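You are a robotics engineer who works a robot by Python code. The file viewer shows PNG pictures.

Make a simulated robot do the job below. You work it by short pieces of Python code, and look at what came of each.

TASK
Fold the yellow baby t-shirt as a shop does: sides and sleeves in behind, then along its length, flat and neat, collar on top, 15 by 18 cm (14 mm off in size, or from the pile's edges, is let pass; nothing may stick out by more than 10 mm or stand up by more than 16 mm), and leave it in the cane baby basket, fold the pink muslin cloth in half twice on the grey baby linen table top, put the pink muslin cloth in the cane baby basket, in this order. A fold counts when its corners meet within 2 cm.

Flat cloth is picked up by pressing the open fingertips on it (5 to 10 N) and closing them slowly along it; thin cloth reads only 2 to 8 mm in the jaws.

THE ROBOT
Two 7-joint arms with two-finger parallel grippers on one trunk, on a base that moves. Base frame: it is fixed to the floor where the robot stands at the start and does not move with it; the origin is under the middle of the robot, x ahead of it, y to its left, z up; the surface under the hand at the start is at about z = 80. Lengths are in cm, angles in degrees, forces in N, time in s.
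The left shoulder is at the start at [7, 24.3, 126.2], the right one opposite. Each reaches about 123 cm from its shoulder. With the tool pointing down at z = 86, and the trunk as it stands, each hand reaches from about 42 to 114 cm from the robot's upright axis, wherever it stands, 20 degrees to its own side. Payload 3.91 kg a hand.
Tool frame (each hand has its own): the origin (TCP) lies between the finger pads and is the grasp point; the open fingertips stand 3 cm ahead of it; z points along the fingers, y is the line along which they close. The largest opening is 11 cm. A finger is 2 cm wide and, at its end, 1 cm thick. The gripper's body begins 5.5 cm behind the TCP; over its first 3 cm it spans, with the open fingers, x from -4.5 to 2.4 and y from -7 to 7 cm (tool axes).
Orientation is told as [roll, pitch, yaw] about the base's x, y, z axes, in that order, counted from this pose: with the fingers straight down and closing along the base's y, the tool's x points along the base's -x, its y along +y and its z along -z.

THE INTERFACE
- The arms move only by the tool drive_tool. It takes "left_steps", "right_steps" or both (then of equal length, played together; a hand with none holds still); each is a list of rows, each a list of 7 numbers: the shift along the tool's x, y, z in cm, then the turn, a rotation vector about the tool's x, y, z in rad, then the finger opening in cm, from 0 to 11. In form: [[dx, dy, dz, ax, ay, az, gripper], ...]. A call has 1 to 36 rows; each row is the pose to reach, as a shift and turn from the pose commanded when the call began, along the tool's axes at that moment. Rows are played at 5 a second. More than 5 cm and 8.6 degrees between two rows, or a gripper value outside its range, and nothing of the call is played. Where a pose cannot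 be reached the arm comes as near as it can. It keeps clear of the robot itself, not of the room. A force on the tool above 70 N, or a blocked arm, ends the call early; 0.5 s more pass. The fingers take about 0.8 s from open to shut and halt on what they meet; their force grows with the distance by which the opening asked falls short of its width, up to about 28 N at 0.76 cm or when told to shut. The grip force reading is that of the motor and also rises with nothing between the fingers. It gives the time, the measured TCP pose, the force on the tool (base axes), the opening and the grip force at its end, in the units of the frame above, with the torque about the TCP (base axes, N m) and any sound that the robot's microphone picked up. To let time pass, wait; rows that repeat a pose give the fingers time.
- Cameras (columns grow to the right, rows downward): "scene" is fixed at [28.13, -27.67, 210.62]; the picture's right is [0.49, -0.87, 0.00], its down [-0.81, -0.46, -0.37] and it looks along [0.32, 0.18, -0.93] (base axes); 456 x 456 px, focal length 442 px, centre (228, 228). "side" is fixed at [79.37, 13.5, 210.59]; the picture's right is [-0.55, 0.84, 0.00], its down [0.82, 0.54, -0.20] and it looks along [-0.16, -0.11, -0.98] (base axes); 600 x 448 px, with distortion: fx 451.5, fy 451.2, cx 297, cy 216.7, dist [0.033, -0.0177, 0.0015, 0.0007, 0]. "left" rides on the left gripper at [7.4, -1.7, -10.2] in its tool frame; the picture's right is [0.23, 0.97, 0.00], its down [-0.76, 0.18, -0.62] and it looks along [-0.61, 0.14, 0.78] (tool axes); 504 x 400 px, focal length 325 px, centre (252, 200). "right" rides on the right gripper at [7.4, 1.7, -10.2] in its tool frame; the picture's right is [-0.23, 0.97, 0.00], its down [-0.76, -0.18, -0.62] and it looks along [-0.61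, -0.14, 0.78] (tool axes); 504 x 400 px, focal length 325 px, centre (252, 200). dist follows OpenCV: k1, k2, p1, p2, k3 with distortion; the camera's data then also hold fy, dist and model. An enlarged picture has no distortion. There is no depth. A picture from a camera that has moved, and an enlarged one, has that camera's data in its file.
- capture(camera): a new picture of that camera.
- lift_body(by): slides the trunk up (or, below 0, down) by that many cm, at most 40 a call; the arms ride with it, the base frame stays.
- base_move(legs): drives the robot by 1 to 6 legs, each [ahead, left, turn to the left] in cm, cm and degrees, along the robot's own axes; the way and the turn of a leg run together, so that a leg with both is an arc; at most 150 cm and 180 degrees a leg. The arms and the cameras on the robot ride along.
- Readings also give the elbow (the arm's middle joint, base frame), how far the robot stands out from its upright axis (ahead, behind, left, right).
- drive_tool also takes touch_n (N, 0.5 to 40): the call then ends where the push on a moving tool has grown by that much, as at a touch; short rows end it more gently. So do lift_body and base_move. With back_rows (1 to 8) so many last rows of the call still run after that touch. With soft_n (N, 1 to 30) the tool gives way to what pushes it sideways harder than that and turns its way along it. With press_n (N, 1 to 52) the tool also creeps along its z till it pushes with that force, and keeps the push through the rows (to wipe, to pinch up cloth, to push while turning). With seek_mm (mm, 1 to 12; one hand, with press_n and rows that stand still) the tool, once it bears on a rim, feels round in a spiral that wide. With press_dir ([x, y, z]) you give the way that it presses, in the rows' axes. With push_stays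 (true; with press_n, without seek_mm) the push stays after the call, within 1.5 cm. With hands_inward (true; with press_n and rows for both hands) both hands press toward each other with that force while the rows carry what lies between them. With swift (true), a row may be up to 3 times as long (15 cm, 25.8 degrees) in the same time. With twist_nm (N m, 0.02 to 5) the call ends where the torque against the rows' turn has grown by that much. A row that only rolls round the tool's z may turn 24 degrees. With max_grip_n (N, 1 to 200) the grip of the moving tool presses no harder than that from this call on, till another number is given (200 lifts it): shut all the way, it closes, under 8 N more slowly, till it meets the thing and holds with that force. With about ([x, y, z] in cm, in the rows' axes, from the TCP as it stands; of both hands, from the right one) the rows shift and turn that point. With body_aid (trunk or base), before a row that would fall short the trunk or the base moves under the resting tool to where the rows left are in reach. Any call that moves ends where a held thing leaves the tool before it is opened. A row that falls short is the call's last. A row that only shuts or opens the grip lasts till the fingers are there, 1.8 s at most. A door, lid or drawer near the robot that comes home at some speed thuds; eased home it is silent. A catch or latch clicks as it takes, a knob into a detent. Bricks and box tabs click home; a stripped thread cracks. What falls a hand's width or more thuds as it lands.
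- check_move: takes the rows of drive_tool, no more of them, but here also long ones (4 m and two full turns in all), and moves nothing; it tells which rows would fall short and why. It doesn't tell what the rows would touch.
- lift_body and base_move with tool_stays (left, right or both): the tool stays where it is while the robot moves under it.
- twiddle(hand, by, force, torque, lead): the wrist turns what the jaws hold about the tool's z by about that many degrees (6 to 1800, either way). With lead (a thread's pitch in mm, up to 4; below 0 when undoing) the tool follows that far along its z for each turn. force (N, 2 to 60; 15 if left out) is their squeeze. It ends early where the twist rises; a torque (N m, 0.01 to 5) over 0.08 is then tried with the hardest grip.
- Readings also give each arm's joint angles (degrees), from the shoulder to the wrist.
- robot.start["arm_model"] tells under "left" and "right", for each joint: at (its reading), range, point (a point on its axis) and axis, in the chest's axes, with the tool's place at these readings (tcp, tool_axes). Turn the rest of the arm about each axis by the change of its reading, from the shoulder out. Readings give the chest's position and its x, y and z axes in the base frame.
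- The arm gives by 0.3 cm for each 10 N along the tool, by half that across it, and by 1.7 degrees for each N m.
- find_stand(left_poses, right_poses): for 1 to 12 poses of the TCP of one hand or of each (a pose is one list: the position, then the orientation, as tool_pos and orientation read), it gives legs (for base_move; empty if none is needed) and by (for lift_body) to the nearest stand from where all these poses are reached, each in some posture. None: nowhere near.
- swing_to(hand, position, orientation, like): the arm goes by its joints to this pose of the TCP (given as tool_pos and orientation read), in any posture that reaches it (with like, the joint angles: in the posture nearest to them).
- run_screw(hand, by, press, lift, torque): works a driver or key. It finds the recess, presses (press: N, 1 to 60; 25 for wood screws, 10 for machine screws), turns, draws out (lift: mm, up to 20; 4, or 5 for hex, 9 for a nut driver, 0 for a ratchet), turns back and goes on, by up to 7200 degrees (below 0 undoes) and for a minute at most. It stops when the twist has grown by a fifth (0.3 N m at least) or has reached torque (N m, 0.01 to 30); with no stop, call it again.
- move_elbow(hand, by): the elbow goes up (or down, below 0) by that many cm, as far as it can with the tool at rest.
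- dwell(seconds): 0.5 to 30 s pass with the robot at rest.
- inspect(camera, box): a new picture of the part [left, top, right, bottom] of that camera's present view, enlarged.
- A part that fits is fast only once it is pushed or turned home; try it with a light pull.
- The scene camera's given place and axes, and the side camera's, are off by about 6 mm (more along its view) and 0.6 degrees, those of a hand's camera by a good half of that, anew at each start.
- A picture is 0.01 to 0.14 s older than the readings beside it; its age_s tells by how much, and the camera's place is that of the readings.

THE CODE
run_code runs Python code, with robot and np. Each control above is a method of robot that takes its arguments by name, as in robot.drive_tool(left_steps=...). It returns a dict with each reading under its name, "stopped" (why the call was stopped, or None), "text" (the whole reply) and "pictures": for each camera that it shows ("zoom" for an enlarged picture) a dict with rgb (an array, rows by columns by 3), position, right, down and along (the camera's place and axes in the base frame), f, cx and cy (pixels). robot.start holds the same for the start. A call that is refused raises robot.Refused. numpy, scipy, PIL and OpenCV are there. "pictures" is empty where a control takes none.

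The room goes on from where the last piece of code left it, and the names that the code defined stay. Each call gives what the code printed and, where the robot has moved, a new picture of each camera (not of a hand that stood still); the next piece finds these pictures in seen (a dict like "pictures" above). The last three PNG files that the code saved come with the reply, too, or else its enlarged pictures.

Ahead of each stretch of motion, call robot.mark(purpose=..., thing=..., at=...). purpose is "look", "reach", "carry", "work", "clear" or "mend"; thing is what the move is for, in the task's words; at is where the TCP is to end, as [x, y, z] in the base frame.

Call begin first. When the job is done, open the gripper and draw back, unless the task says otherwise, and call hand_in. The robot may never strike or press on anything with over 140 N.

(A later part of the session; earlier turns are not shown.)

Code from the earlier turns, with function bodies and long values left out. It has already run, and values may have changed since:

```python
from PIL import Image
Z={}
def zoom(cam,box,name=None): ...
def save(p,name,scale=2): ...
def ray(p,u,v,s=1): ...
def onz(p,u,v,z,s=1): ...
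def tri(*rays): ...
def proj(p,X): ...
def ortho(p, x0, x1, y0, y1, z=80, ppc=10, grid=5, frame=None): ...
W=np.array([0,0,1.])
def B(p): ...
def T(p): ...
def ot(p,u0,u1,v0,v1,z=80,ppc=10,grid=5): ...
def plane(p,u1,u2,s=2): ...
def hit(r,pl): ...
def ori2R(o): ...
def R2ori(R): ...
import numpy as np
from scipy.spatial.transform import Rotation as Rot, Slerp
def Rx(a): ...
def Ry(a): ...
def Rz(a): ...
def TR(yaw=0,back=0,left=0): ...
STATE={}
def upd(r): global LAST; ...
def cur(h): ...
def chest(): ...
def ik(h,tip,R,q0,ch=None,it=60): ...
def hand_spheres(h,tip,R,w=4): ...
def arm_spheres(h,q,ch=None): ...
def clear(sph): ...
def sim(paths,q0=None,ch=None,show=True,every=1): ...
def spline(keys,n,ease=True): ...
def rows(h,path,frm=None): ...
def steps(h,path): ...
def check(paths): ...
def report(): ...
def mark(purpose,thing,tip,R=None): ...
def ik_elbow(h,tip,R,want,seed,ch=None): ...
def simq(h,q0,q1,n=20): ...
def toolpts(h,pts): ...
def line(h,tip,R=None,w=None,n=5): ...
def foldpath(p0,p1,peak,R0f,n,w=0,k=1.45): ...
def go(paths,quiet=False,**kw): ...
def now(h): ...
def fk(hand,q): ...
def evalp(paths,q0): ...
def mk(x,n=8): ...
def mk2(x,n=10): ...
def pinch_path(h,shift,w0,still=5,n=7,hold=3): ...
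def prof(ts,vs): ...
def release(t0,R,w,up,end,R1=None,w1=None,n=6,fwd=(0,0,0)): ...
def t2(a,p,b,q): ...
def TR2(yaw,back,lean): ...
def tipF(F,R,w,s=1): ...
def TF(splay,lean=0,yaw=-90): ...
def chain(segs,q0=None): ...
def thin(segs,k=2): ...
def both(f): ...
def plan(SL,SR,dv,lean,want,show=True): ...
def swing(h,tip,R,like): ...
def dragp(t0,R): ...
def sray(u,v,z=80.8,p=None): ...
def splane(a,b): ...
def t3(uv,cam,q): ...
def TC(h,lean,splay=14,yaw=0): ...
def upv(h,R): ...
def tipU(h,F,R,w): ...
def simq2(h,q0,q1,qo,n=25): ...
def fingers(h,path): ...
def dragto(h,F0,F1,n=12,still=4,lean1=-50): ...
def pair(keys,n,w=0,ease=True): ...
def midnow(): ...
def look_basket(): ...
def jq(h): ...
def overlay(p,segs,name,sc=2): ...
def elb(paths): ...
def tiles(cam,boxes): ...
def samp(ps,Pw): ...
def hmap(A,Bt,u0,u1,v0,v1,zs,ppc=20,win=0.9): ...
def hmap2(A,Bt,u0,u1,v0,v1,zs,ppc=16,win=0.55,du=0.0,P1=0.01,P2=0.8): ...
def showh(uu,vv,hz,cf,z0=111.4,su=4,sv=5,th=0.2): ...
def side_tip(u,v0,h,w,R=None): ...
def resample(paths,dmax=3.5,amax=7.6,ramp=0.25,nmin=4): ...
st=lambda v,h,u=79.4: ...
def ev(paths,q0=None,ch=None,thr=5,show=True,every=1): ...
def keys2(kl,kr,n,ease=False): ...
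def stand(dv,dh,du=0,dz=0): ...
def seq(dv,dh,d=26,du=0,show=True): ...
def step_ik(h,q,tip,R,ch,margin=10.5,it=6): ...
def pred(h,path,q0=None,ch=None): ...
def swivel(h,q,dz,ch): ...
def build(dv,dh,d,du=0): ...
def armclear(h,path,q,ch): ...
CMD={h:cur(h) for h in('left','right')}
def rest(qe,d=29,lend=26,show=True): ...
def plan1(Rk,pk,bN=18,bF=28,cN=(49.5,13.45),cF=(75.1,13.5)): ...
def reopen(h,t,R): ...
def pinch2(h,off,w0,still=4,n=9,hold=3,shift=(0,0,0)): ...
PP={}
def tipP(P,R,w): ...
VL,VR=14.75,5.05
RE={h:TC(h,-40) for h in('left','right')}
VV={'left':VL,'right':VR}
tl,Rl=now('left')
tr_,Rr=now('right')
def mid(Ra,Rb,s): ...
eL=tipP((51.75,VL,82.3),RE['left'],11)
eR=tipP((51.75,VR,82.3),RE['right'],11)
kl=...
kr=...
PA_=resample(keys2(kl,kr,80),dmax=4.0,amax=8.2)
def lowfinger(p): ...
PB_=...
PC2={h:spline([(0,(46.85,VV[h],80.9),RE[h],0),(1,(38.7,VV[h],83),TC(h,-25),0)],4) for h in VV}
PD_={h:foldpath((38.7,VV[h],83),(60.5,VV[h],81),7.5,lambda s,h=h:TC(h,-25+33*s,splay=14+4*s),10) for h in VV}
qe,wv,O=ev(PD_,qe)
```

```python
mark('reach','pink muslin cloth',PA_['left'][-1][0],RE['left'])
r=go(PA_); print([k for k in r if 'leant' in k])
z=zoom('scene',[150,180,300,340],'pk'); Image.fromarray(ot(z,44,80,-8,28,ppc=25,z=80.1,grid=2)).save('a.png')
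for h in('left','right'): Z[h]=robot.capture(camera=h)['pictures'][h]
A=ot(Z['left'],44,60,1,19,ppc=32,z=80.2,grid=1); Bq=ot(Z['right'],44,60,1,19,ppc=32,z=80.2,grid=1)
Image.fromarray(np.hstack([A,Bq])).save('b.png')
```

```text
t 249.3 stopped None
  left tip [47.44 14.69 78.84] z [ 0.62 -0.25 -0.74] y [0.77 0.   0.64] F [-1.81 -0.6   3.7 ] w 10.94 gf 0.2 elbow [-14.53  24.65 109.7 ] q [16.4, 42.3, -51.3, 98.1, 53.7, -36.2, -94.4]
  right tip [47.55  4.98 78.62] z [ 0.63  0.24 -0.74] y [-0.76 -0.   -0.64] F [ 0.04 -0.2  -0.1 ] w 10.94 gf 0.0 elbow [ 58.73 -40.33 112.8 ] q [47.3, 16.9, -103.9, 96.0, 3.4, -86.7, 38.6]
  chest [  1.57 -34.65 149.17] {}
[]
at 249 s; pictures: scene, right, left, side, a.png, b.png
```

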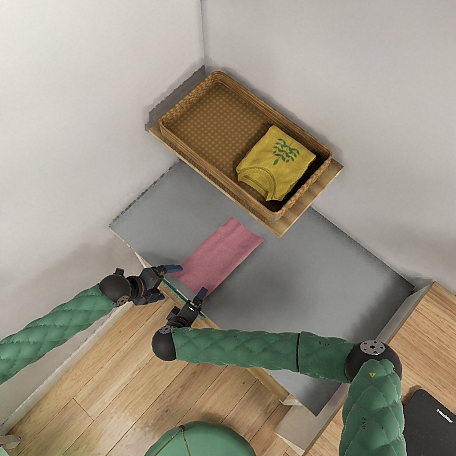

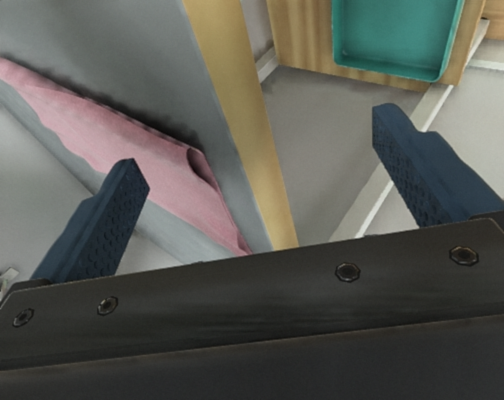

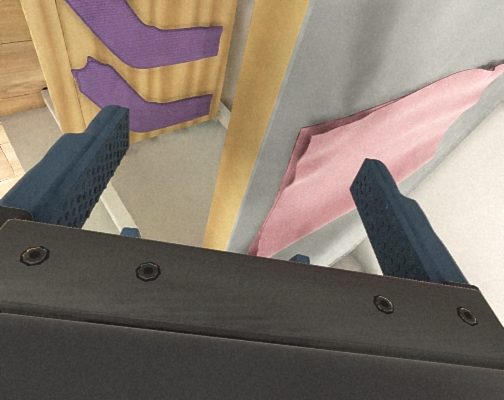

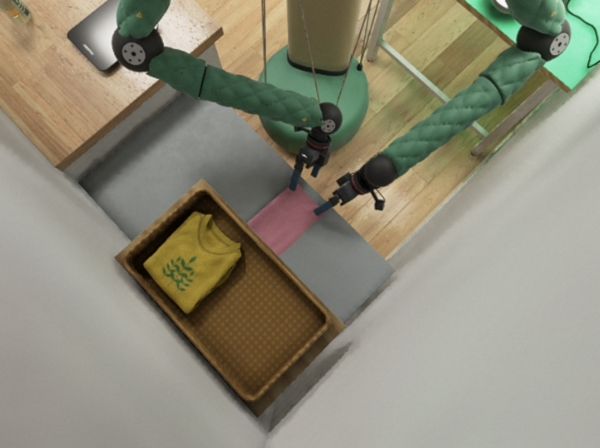

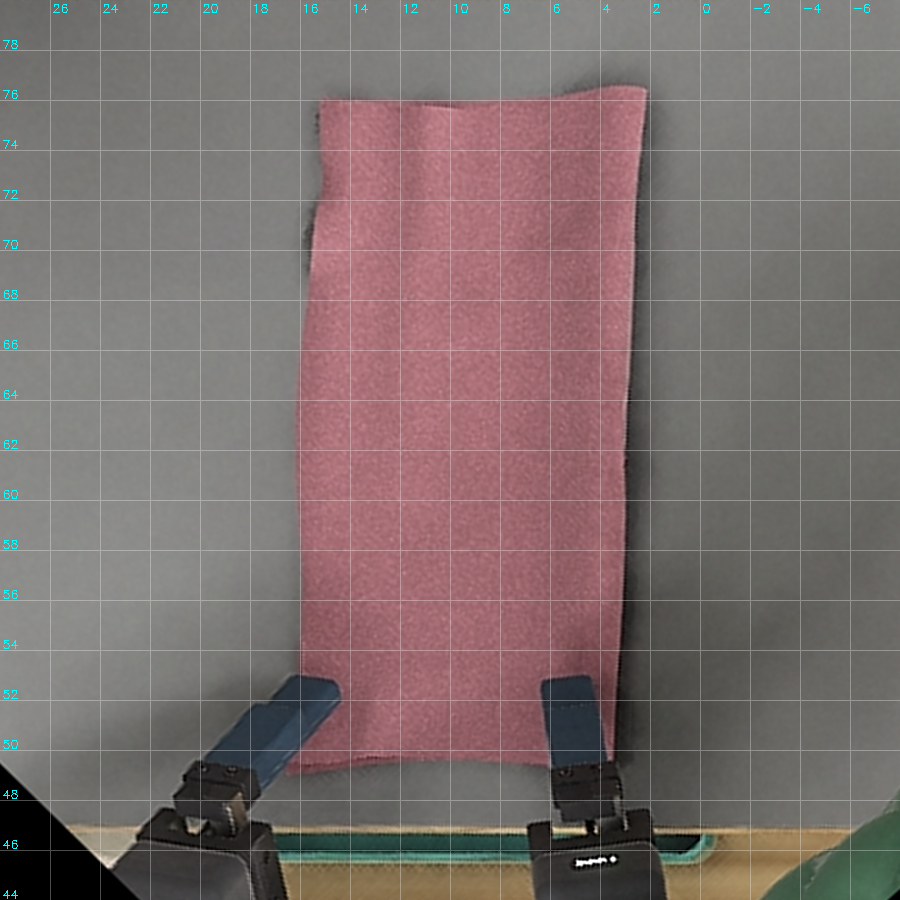

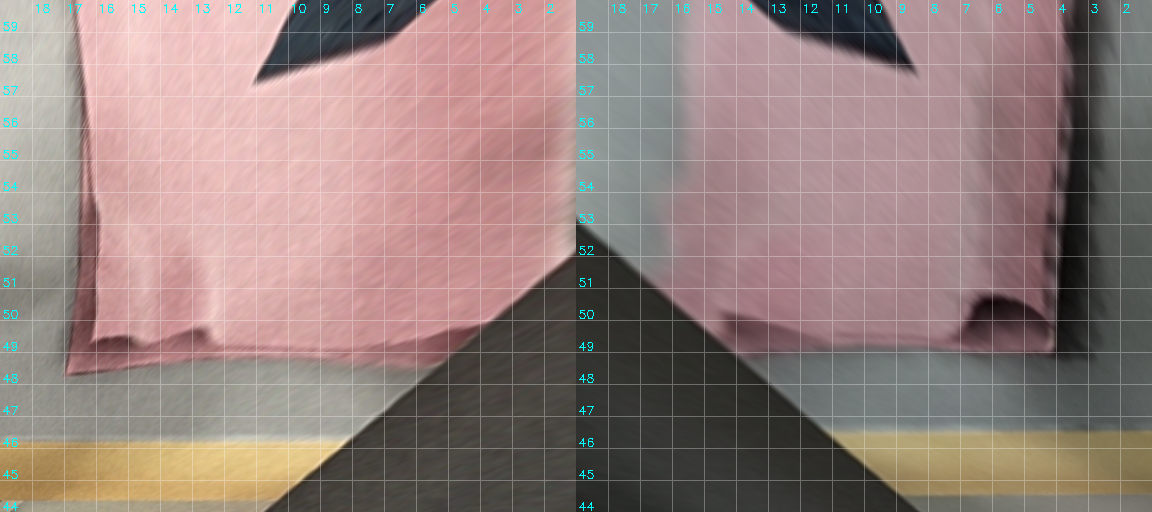

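```python
VV={'left':14.45,'right':5.35}
PP={h:[(tipP((51.9,VV[h],z),RE[h],11),RE[h],11) for z in(81.6,81.0,80.65,80.4,80.2)] for h in VV}
F0={h:T(np.array(STATE[h+'_wrist_force'])) for h in VV}
mark('reach','pink muslin cloth',PP['left'][-1][0],RE['left'])
r=go(PP,touch_n=3)
for h in VV:
    t,R=cur(h); y=R[:,1] if R[2,1]>0 else -R[:,1]; print(h,'P',(t+y*STATE[h+'_gripper_width']/2).round(2),'dF',(T(np.array(STATE[h+'_wrist_force']))-F0[h]).round(1))
```

```text
t 251.1 stopped stopped in row 5 (right hand): the force on the tool changed by as much as was asked; the commanded pose now lies on the row's line, as far along as the tool got
  left tip [47.63 14.47 77.01] z [ 0.62 -0.25 -0.74] y [0.77 0.   0.64] F [0.  0.  0.2] w 10.94 gf 0.0 elbow [-14.01  24.15 109.1 ] q [16.4, 41.3, -52.1, 96.0, 54.0, -34.8, -95.6]
  right tip [47.67  5.2  76.8 ] z [ 0.63  0.24 -0.74] y [-0.76 -0.   -0.64] F [-0.14  0.17  0.5 ] w 10.94 gf 0.1 elbow [ 57.98 -40.19 112.1 ] q [46.3, 16.3, -103.9, 93.6, 2.6, -85.2, 38.8]
  chest [  1.58 -34.66 149.16] {}
left P [51.81 14.48 80.53] dF [ 1.8  0.6 -3.5]
right P [51.85  5.2  80.33] dF [-0.2  0.4  0.6]
at 251 s; pictures: scene, right, left, side
```

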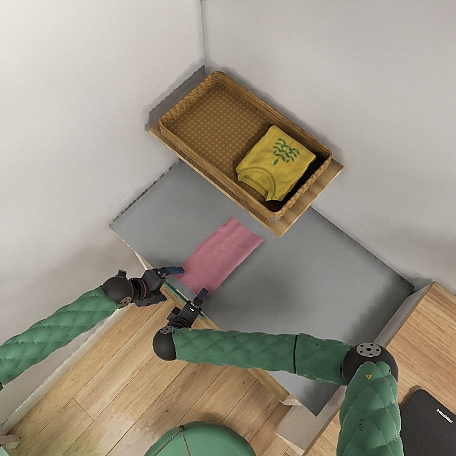

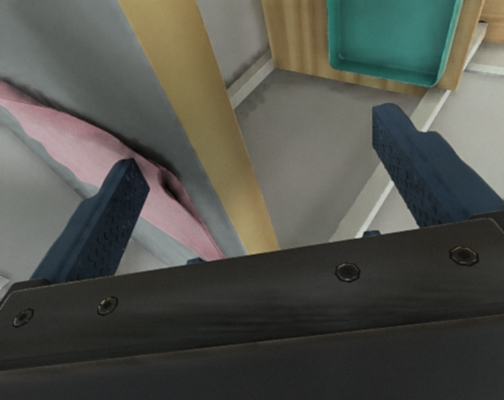

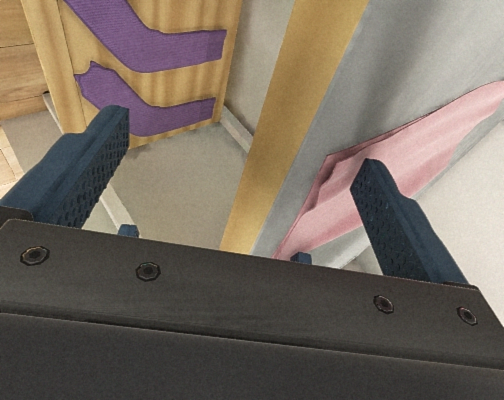

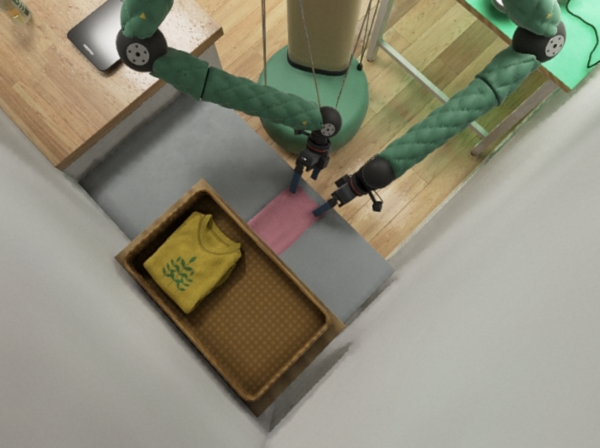

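```python
PP={}
for h,dz in(('left',-0.27),('right',-0.08)):
    t0,_=cur(h); CMD[h]=(t0,RE[h]); t1=t0+W*dz
    PP[h]=[(t0+W*dz*0.7,RE[h],11),(t1,RE[h],11)]+spline([(0,t1,RE[h],11),(1,t1+np.array([-4.65,0,0]),RE[h],11)],7)
mark('work','pink muslin cloth',PP['left'][-1][0],RE['left'])
r=go(PP)
for h in VV:
    t,R=cur(h); y=R[:,1] if R[2,1]>0 else -R[:,1]; print(h,'P',(t+y*STATE[h+'_gripper_width']/2).round(2))
z=zoom('scene',[150,180,300,340],'pk'); Image.fromarray(ot(z,42,78,-8,28,ppc=25,z=80.1,grid=2)).save('a.png')
```

```text
t 253.5 stopped None
  left tip [42.94 14.37 76.82] z [ 0.63 -0.25 -0.74] y [0.76 0.   0.65] F [0.39 0.09 2.6 ] w 10.98 gf 0.9 elbow [-18.03  24.71 110.5 ] q [13.0, 45.1, -51.7, 99.4, 53.5, -32.3, -95.0]
  right tip [43.03  5.26 76.77] z [ 0.63  0.24 -0.74] y [-0.76  0.   -0.65] F [ 0.35 -0.64  2.  ] w 10.98 gf 0.3 elbow [ 55.92 -39.21 110.4 ] q [44.2, 14.1, -104.2, 94.4, 0.9, -88.7, 39.6]
  chest [  1.44 -34.67 149.17] {}
left P [47.12 14.39 80.37]
right P [47.21  5.26 80.33]
at 254 s; pictures: scene, right, left, side, a.png
```

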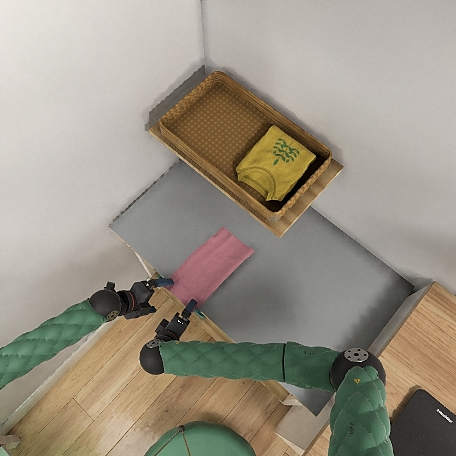

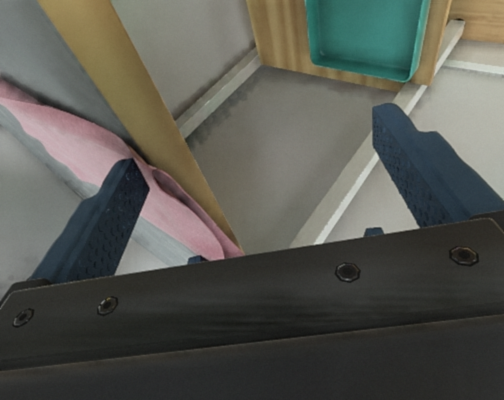

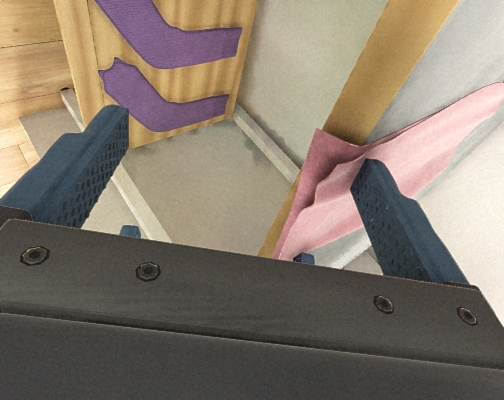

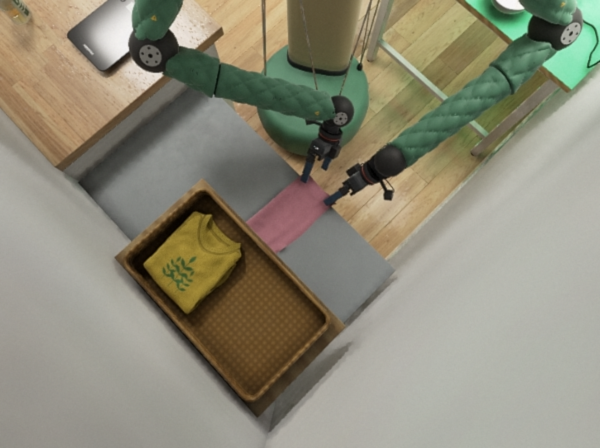

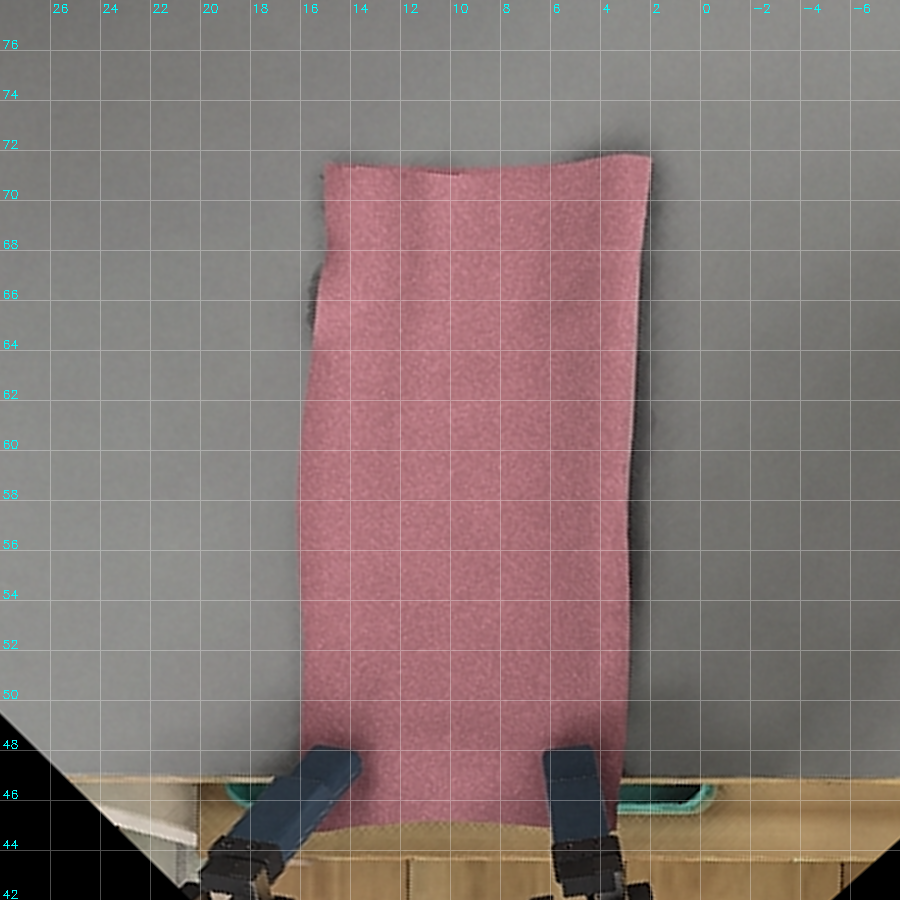

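```python
for h in('left','right'): Z[h]=robot.capture(camera=h)['pictures'][h]
z=zoom('left',[260,100,400,260],'l1'); save(z,'a.png')
z=zoom('right',[100,120,270,270],'r1'); save(z,'b.png')
o,d=ray(Z['left'],317,128,1); o=T(o); d=T(d); print([(o+d*(v-o[1])/d[1]).round(2) for v in(16.2,16.5)])
o,d=ray(Z['left'],317,178,1); o=T(o); d=T(d); print([(o+d*(v-o[1])/d[1]).round(2) for v in(15.9,16.2)])
```

```text
[array([45.01, 16.2 , 78.14]), array([44.65, 16.5 , 78.35])]
[array([43.23, 15.9 , 80.14]), array([42.94, 16.2 , 80.27])]
at 254 s; pictures: a.png, b.png
```

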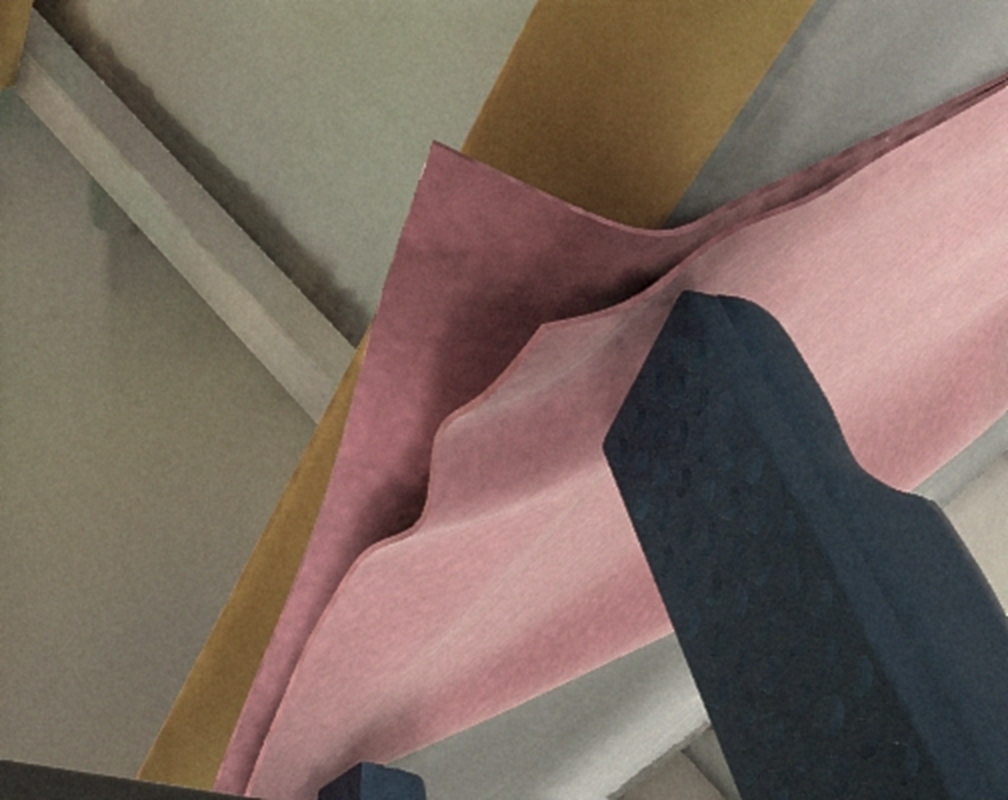

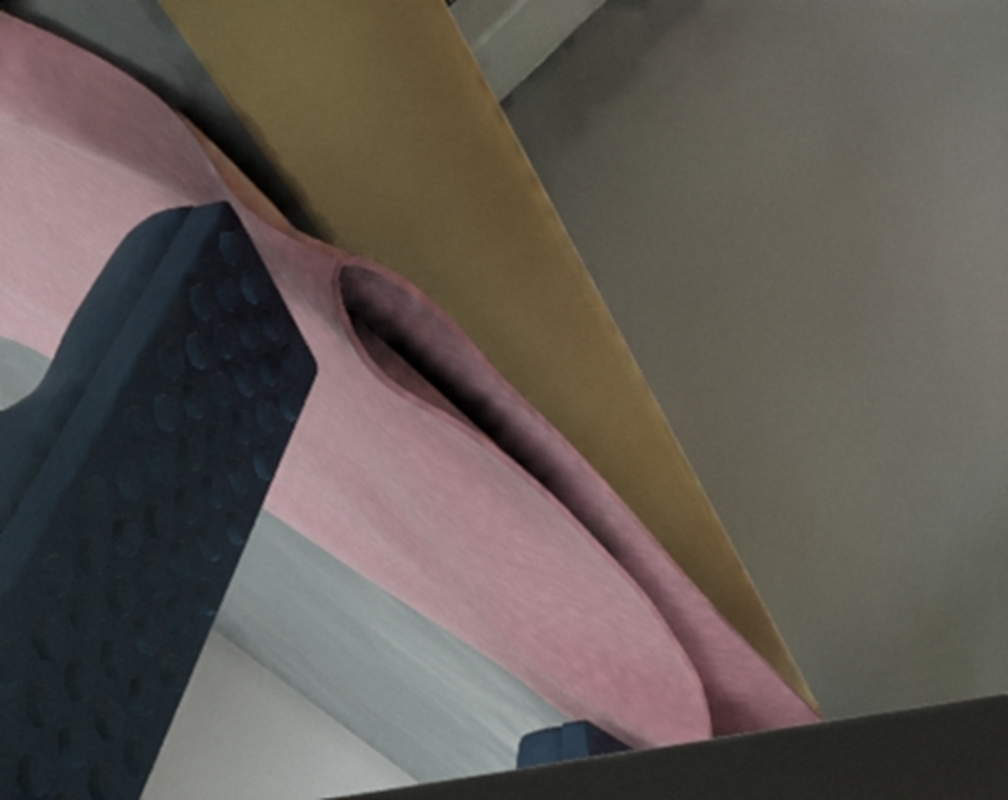

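```python
stL=[(47.2,80.9,10.2),(48.0,81.3,8.8),(48.8,81.3,7.3),(49.3,81.3,6.0),(49.3,81.3,5.0),(49.25,81.3,4.7),(48.9,81.3,3.9),(48.3,81.25,2.8),(47.6,81.15,1.6),(46.9,81.0,0.5),(46.75,81.0,0),(46.75,81.0,0)]
stR=[(47.2,80.35,10.2),(47.2,80.38,8.8),(47.2,80.4,7.3),(47.2,80.42,6.0),(47.2,80.45,5.0),(47.2,80.5,4.2),(47.15,80.6,3.3),(47.1,80.75,2.4),(47.0,80.9,1.4),(46.85,81.0,0.5),(46.75,81.0,0),(46.75,81.0,0)]
PP={h:[(tipP((u,v,z),RE[h],w),RE[h],w) for u,z,w in s_] for h,s_,v in(('left',stL,14.4),('right',stR,5.26))}
for h in PP: print([ (round(u-w*0.766,2),round(z-w*0.643,2)) for u,z,w in (stL if h=='left' else stR)], [lowfinger(p) for p in PP[h]])
mark('reach','pink muslin cloth',PP['left'][-1][0],RE['left'])
r=go(PP)
z=zoom('left',[170,70,350,213],'l1'); save(z,'a.png')
z=zoom('right',[150,70,330,213],'r1'); save(z,'b.png')
z=zoom('scene',[150,180,300,340],'pk'); Image.fromarray(ot(z,42,78,-8,28,ppc=25,z=80.1,grid=2)).save('c.png')
```

```text
[(39.39, 74.34), (41.26, 75.64), (43.21, 76.61), (44.7, 77.44), (45.47, 78.08), (45.65, 78.28), (45.91, 78.79), (46.16, 79.45), (46.37, 80.12), (46.52, 80.68), (46.75, 81.0), (46.75, 81.0)] [0.7, 1.1, 1.1, 1.1, 1.1, 1.0, 0.8, 0.5, 0.3, 0.5, 0.7, 0.7]
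[(39.39, 73.79), (40.46, 74.72), (41.61, 75.71), (42.6, 76.56), (43.37, 77.23), (43.98, 77.8), (44.62, 78.48), (45.26, 79.21), (45.93, 80.0), (46.47, 80.68), (46.75, 81.0), (46.75, 81.0)] [0.2, 0.2, 0.2, 0.2, 0.3, 0.3, 0.4, 0.6, 0.7, 0.5, 0.7, 0.7]
t 256.6 stopped None
  left tip [46.75 14.31 80.96] z [ 0.63 -0.25 -0.74] y [0.76 0.   0.65] F [-0.03 -0.31  0.2 ] w 0.25 gf 9.7 elbow [-15.51  25.36 110.6 ] q [16.3, 43.9, -51.2, 101.3, 52.3, -37.0, -91.9]
  right tip [46.7   5.31 81.  ] z [ 0.62  0.24 -0.74] y [-0.77 -0.   -0.64] F [-0.16  0.27  0.  ] w 0.22 gf 10.7 elbow [ 59.   -40.17 113.1 ] q [47.7, 16.9, -102.8, 98.5, 4.1, -89.3, 37.7]
  chest [  1.57 -34.64 149.21] {}
at 257 s; pictures: scene, right, left, side, a.png, b.png, c.png
```

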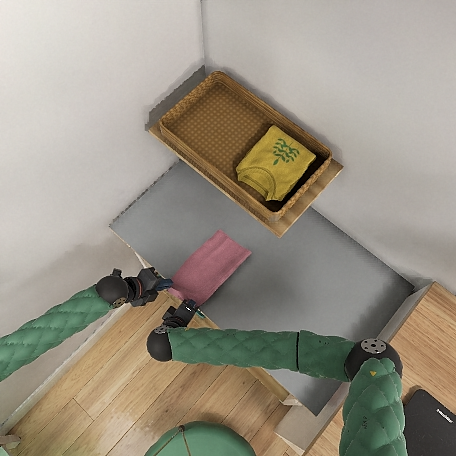

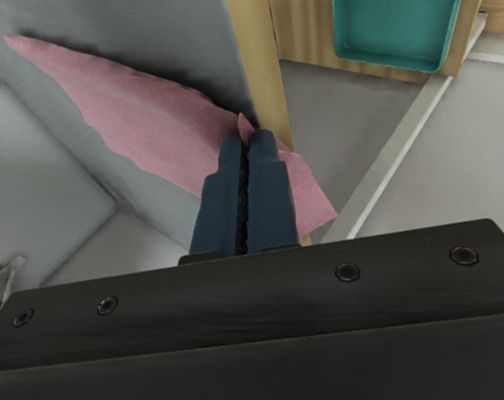

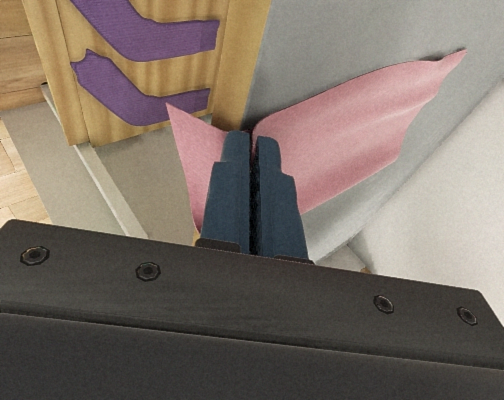

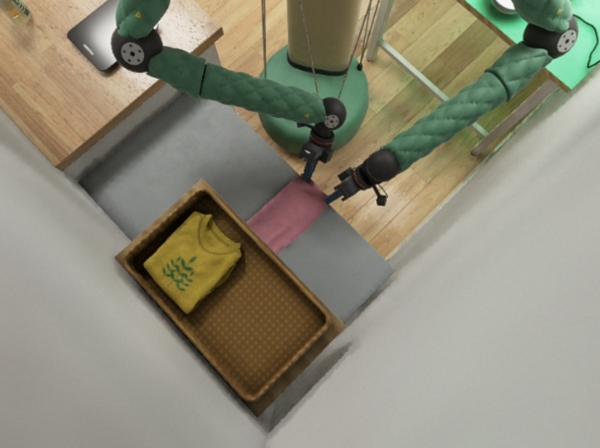

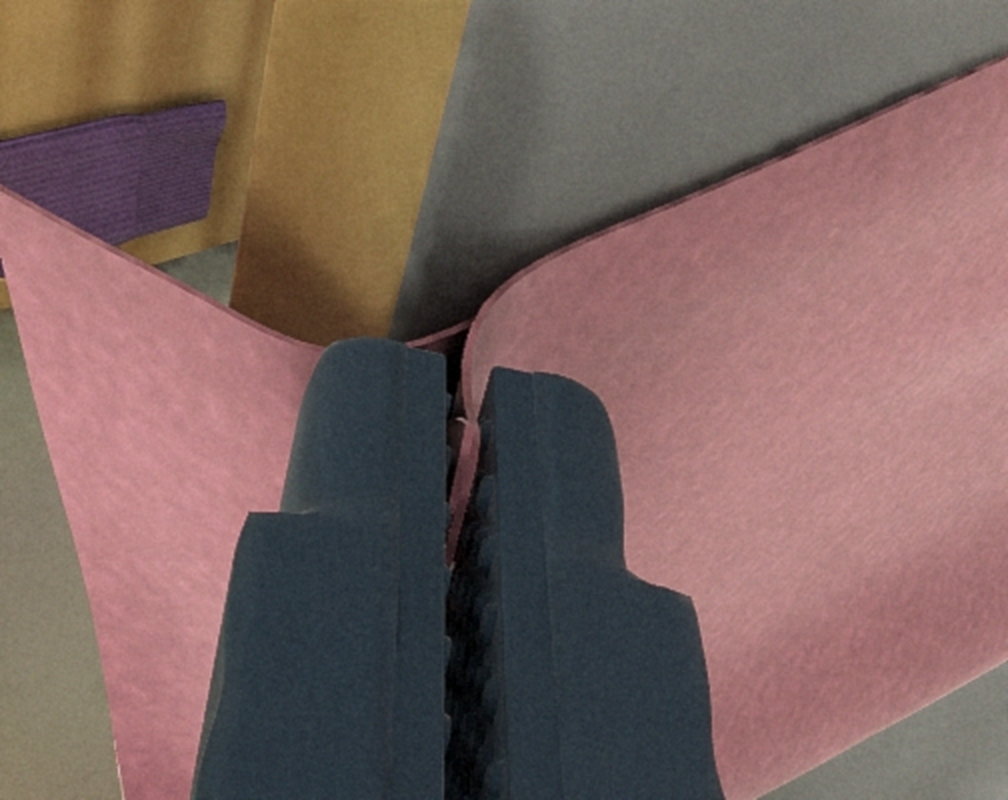

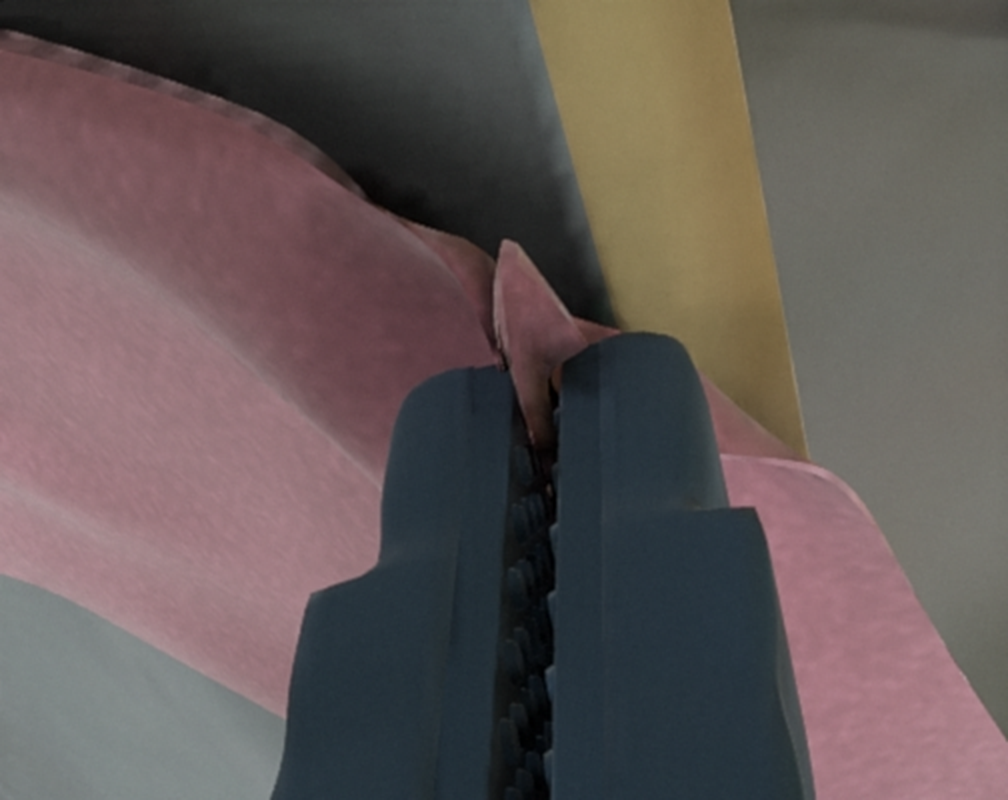

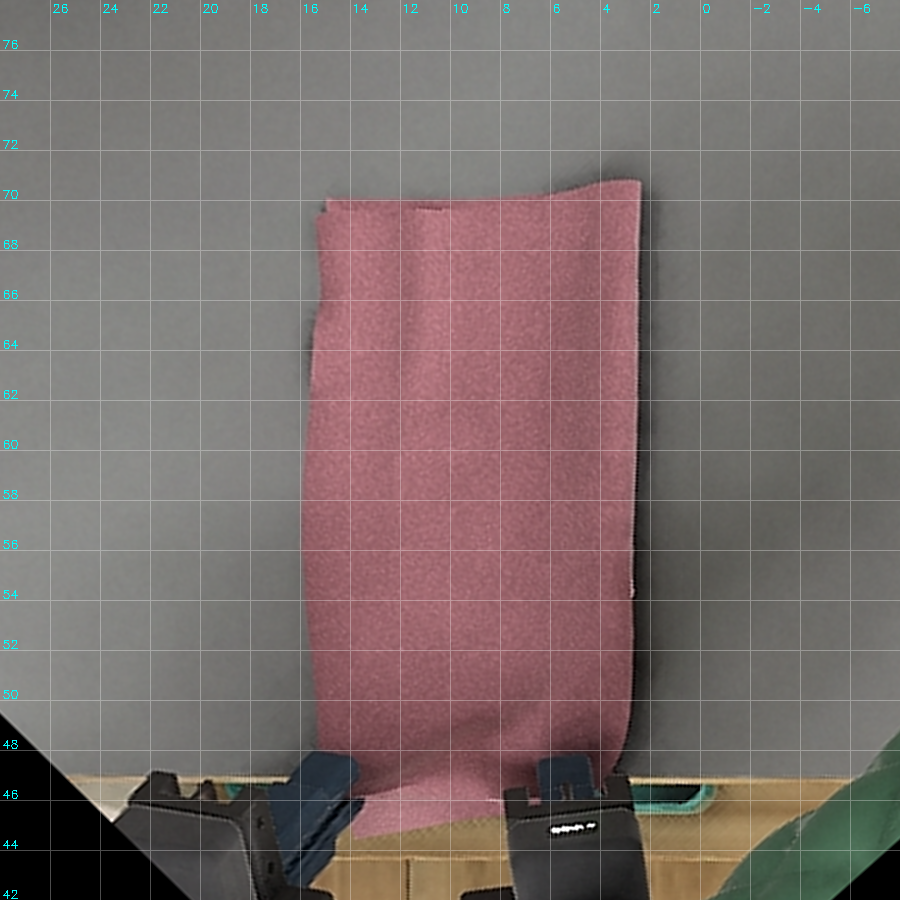

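```python
def Ppath(h,v,st_): return [(tipP((u,v,z),RE[h],wh),RE[h],w) for u,z,wh,w in st_]
def Pnow(h):
    t,R=cur(h); y=R[:,1] if R[2,1]>0 else -R[:,1]; return (t+y*STATE[h+'_gripper_width']/2).round(2)
op=[(46.8,81.1,0.4,1.5),(47.0,81.25,2.0,3.5),(47.3,81.3,4.0,5.5),(47.7,81.25,6.0,7),(47.9,81.0,7,7),(47.9,80.6,7,7)]
def drag(dd,z): return [(47.9,z+0.03,7,7),(47.9,z,7,7)]+[(47.9+dd*s,z,7,7) for s in(0.15,0.45,0.78,1,1)]
PP={'left':Ppath('left',14.4,op+drag(2.1,80.27)),'right':Ppath('right',5.3,op+drag(1.75,80.28))}
print([lowfinger(p) for p in PP['left']])
mark('mend','pink muslin cloth',PP['left'][-1][0],RE['left'])
r=go(PP); print(Pnow('left'),Pnow('right'))
z=zoom('left',[220,80,400,240],'l1'); save(z,'a.png')
z=zoom('right',[110,100,290,260],'r1'); save(z,'b.png')
z=zoom('scene',[150,180,300,340],'pk'); Image.fromarray(ot(z,42,78,-8,28,ppc=25,z=80.1,grid=2)).save('c.png')
```

```text
[0.7, 1.5, 1.6, 1.4, 0.8, 0.4, 0.1, 0.1, 0.1, 0.1, 0.1, 0.1, 0.1]
t 259.5 stopped None
  left tip [47.31 14.35 78.07] z [ 0.63 -0.25 -0.74] y [0.76 0.   0.65] F [-0.88 -0.19  2.7 ] w 7.02 gf 1.1 elbow [-14.49  24.46 109.5 ] q [16.3, 42.0, -51.9, 97.5, 53.4, -35.3, -94.6]
  right tip [46.95  5.36 78.05] z [ 0.63  0.24 -0.74] y [-0.76 -0.   -0.64] F [-0.16 -0.65  2.2 ] w 7.02 gf 0.3 elbow [ 58.04 -39.97 112.2 ] q [46.6, 16.1, -103.6, 95.0, 3.1, -86.9, 38.3]
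  chest [  1.55 -34.69 149.18] {}
[49.99 14.35 80.34] [49.63  5.36 80.31]
at 260 s; pictures: scene, right, left, side, a.png, b.png, c.png
```

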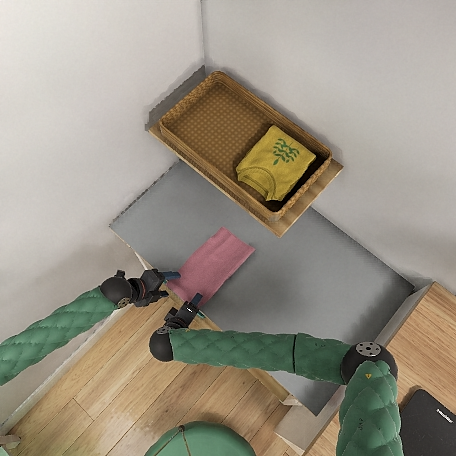

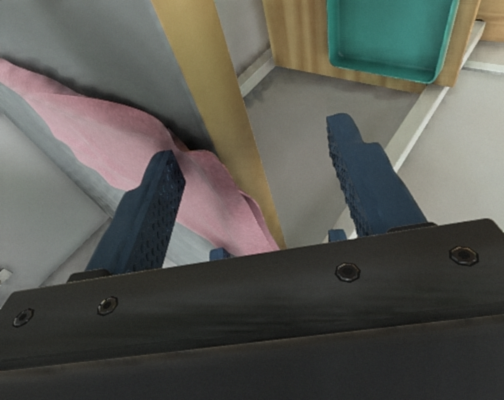

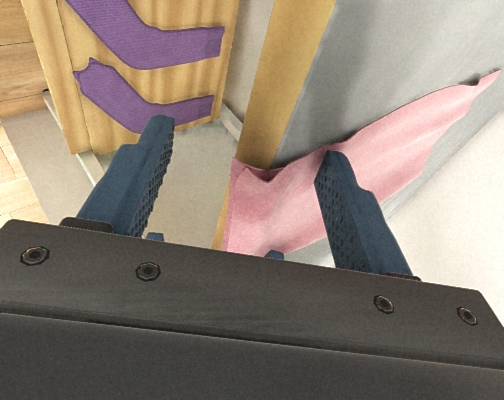

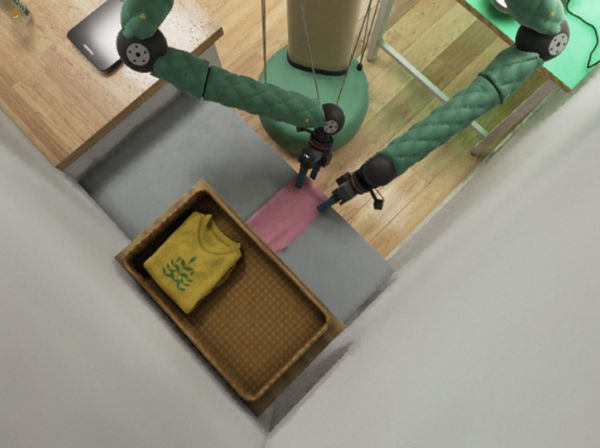

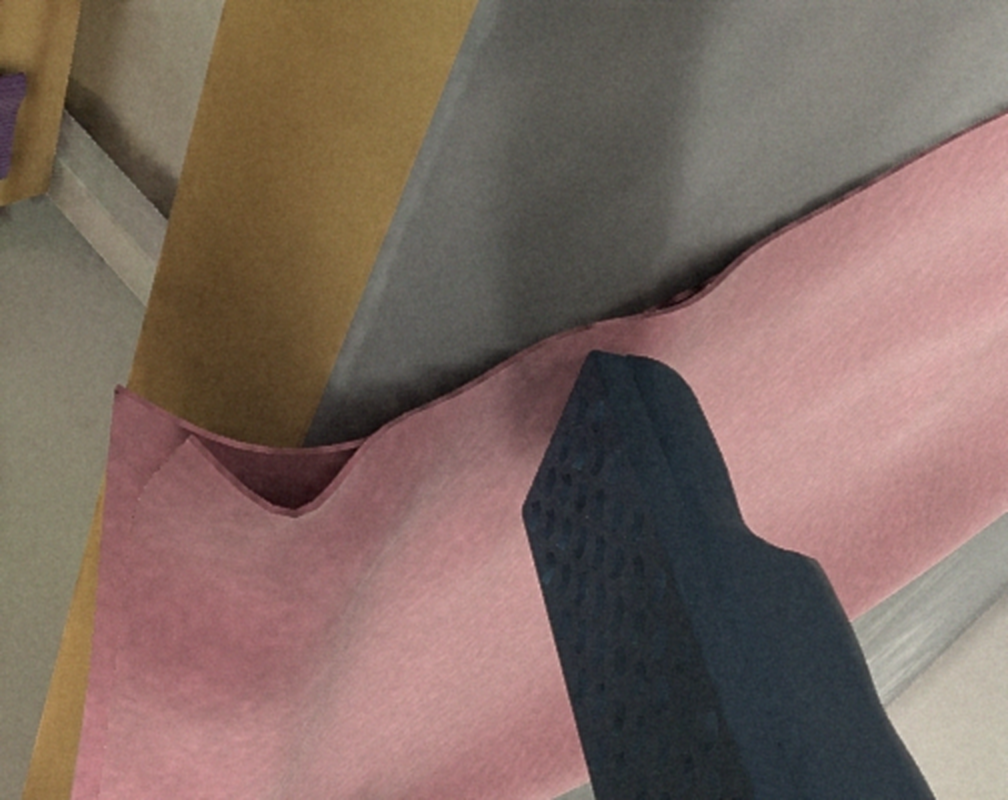

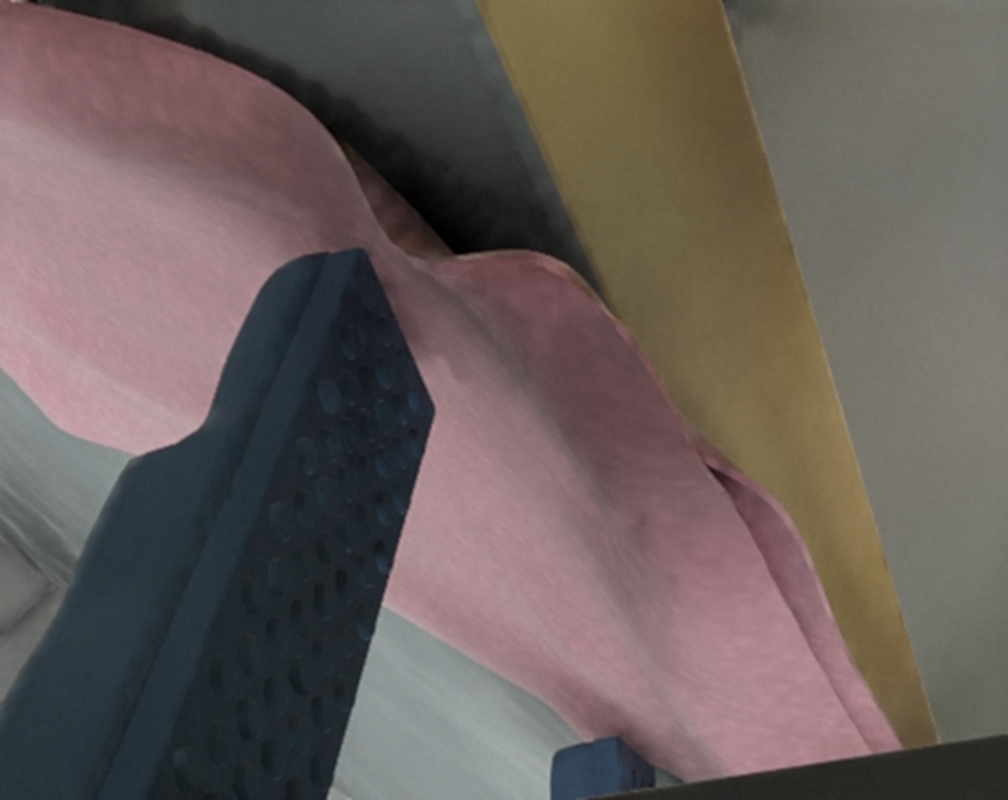

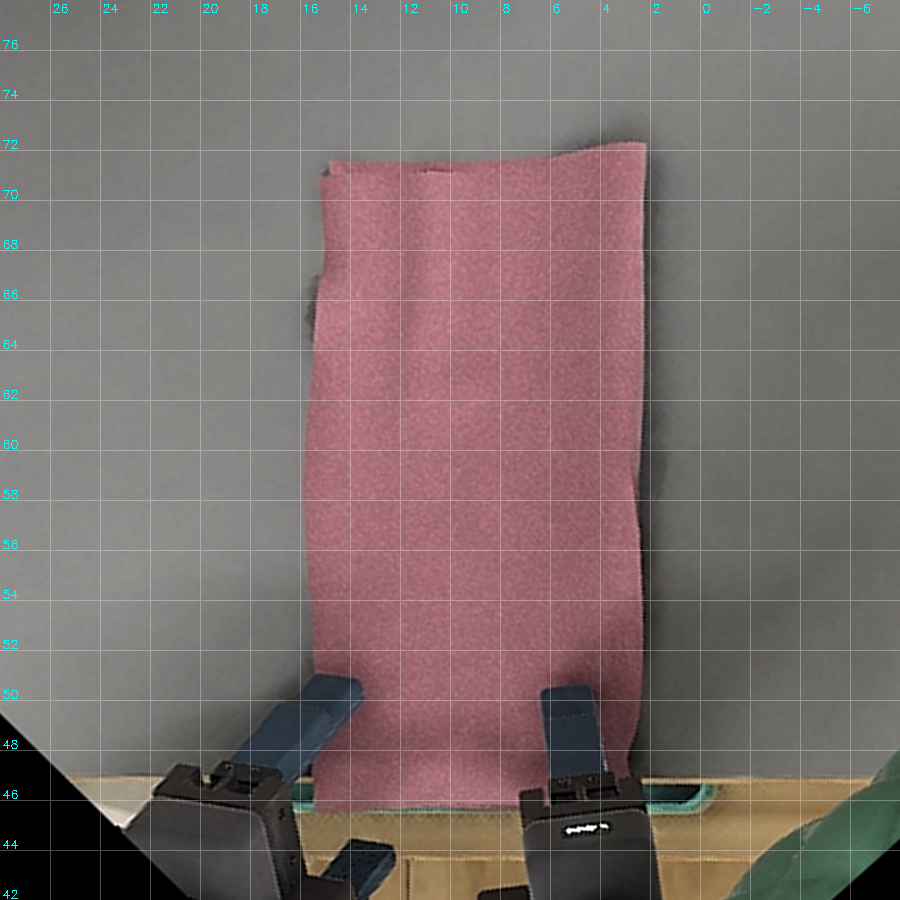

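```python
Z['pk']=z
def scene_ray(u,v,z0=80.1):
    o=np.array(Z['pk']['position']); p=B(np.array([u,v,z0])); d=p-o; return o,d/np.linalg.norm(d)
X,e=tri(ray(Z['l1'],119,387,2),scene_ray(45.55,15.5)); print('lower corner',T(X).round(2),e)
for n,px in(('lower corner',(119,387)),('lower edge',(100,560)),('lower edge2',(75,790)),('top corner',(192,437)),('tent',(295,512)),('table edge',(305,440))):
    o,d=ray(Z['l1'],*px,2); o=T(o); d=T(d); print(n,[(o+d*(u-o[0])/d[0]).round(2).tolist() for u in(45.2,45.5,45.8,46.85)])
for n,px in(('R fold corner',(700,445)),('R lower',(795,530)),('R lower2',(885,735)),('R table edge',(600,295))):
    o,d=ray(Z['r1'],*px,2); o=T(o); d=T(d); print(n,[(o+d*(u-o[0])/d[0]).round(2).tolist() for u in(45.2,45.5,45.8,46.85)])
z=zoom('side',[290,165,345,220],'d1'); save(z,'a.png')
```

```text
lower corner [45.48 15.72 78.95] [0.2, 0.2]
lower corner [[45.2, 15.77, 79.01], [45.5, 15.34, 78.71], [45.8, 14.91, 78.41], [46.85, 13.42, 77.37]]
lower edge [[45.2, 13.89, 79.3], [45.5, 13.37, 79.01], [45.8, 12.86, 78.72], [46.85, 11.05, 77.73]]
lower edge2 [[45.2, 10.66, 79.79], [45.5, 9.99, 79.53], [45.8, 9.32, 79.27], [46.85, 6.98, 78.35]]
top corner [[45.2, 16.07, 79.87], [45.5, 15.66, 79.61], [45.8, 15.24, 79.36], [46.85, 13.8, 78.45]]
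tent [[45.2, 16.42, 80.98], [45.5, 16.02, 80.78], [45.8, 15.63, 80.57], [46.85, 14.24, 79.85]]
table edge [[45.2, 17.03, 80.83], [45.5, 16.66, 80.62], [45.8, 16.29, 80.41], [46.85, 15.01, 79.67]]
R fold corner [[45.2, 4.06, 80.74], [45.5, 4.47, 80.54], [45.8, 4.87, 80.33], [46.85, 6.3, 79.6]]
R lower [[45.2, 5.88, 80.16], [45.5, 6.37, 79.93], [45.8, 6.86, 79.69], [46.85, 8.58, 78.87]]
R lower2 [[45.2, 9.85, 79.95], [45.5, 10.52, 79.7], [45.8, 11.19, 79.46], [46.85, 13.53, 78.6]]
R table edge [[45.2, 2.15, 81.03], [45.5, 2.47, 80.84], [45.8, 2.8, 80.64], [46.85, 3.92, 79.96]]
at 260 s; pictures: a.png
```

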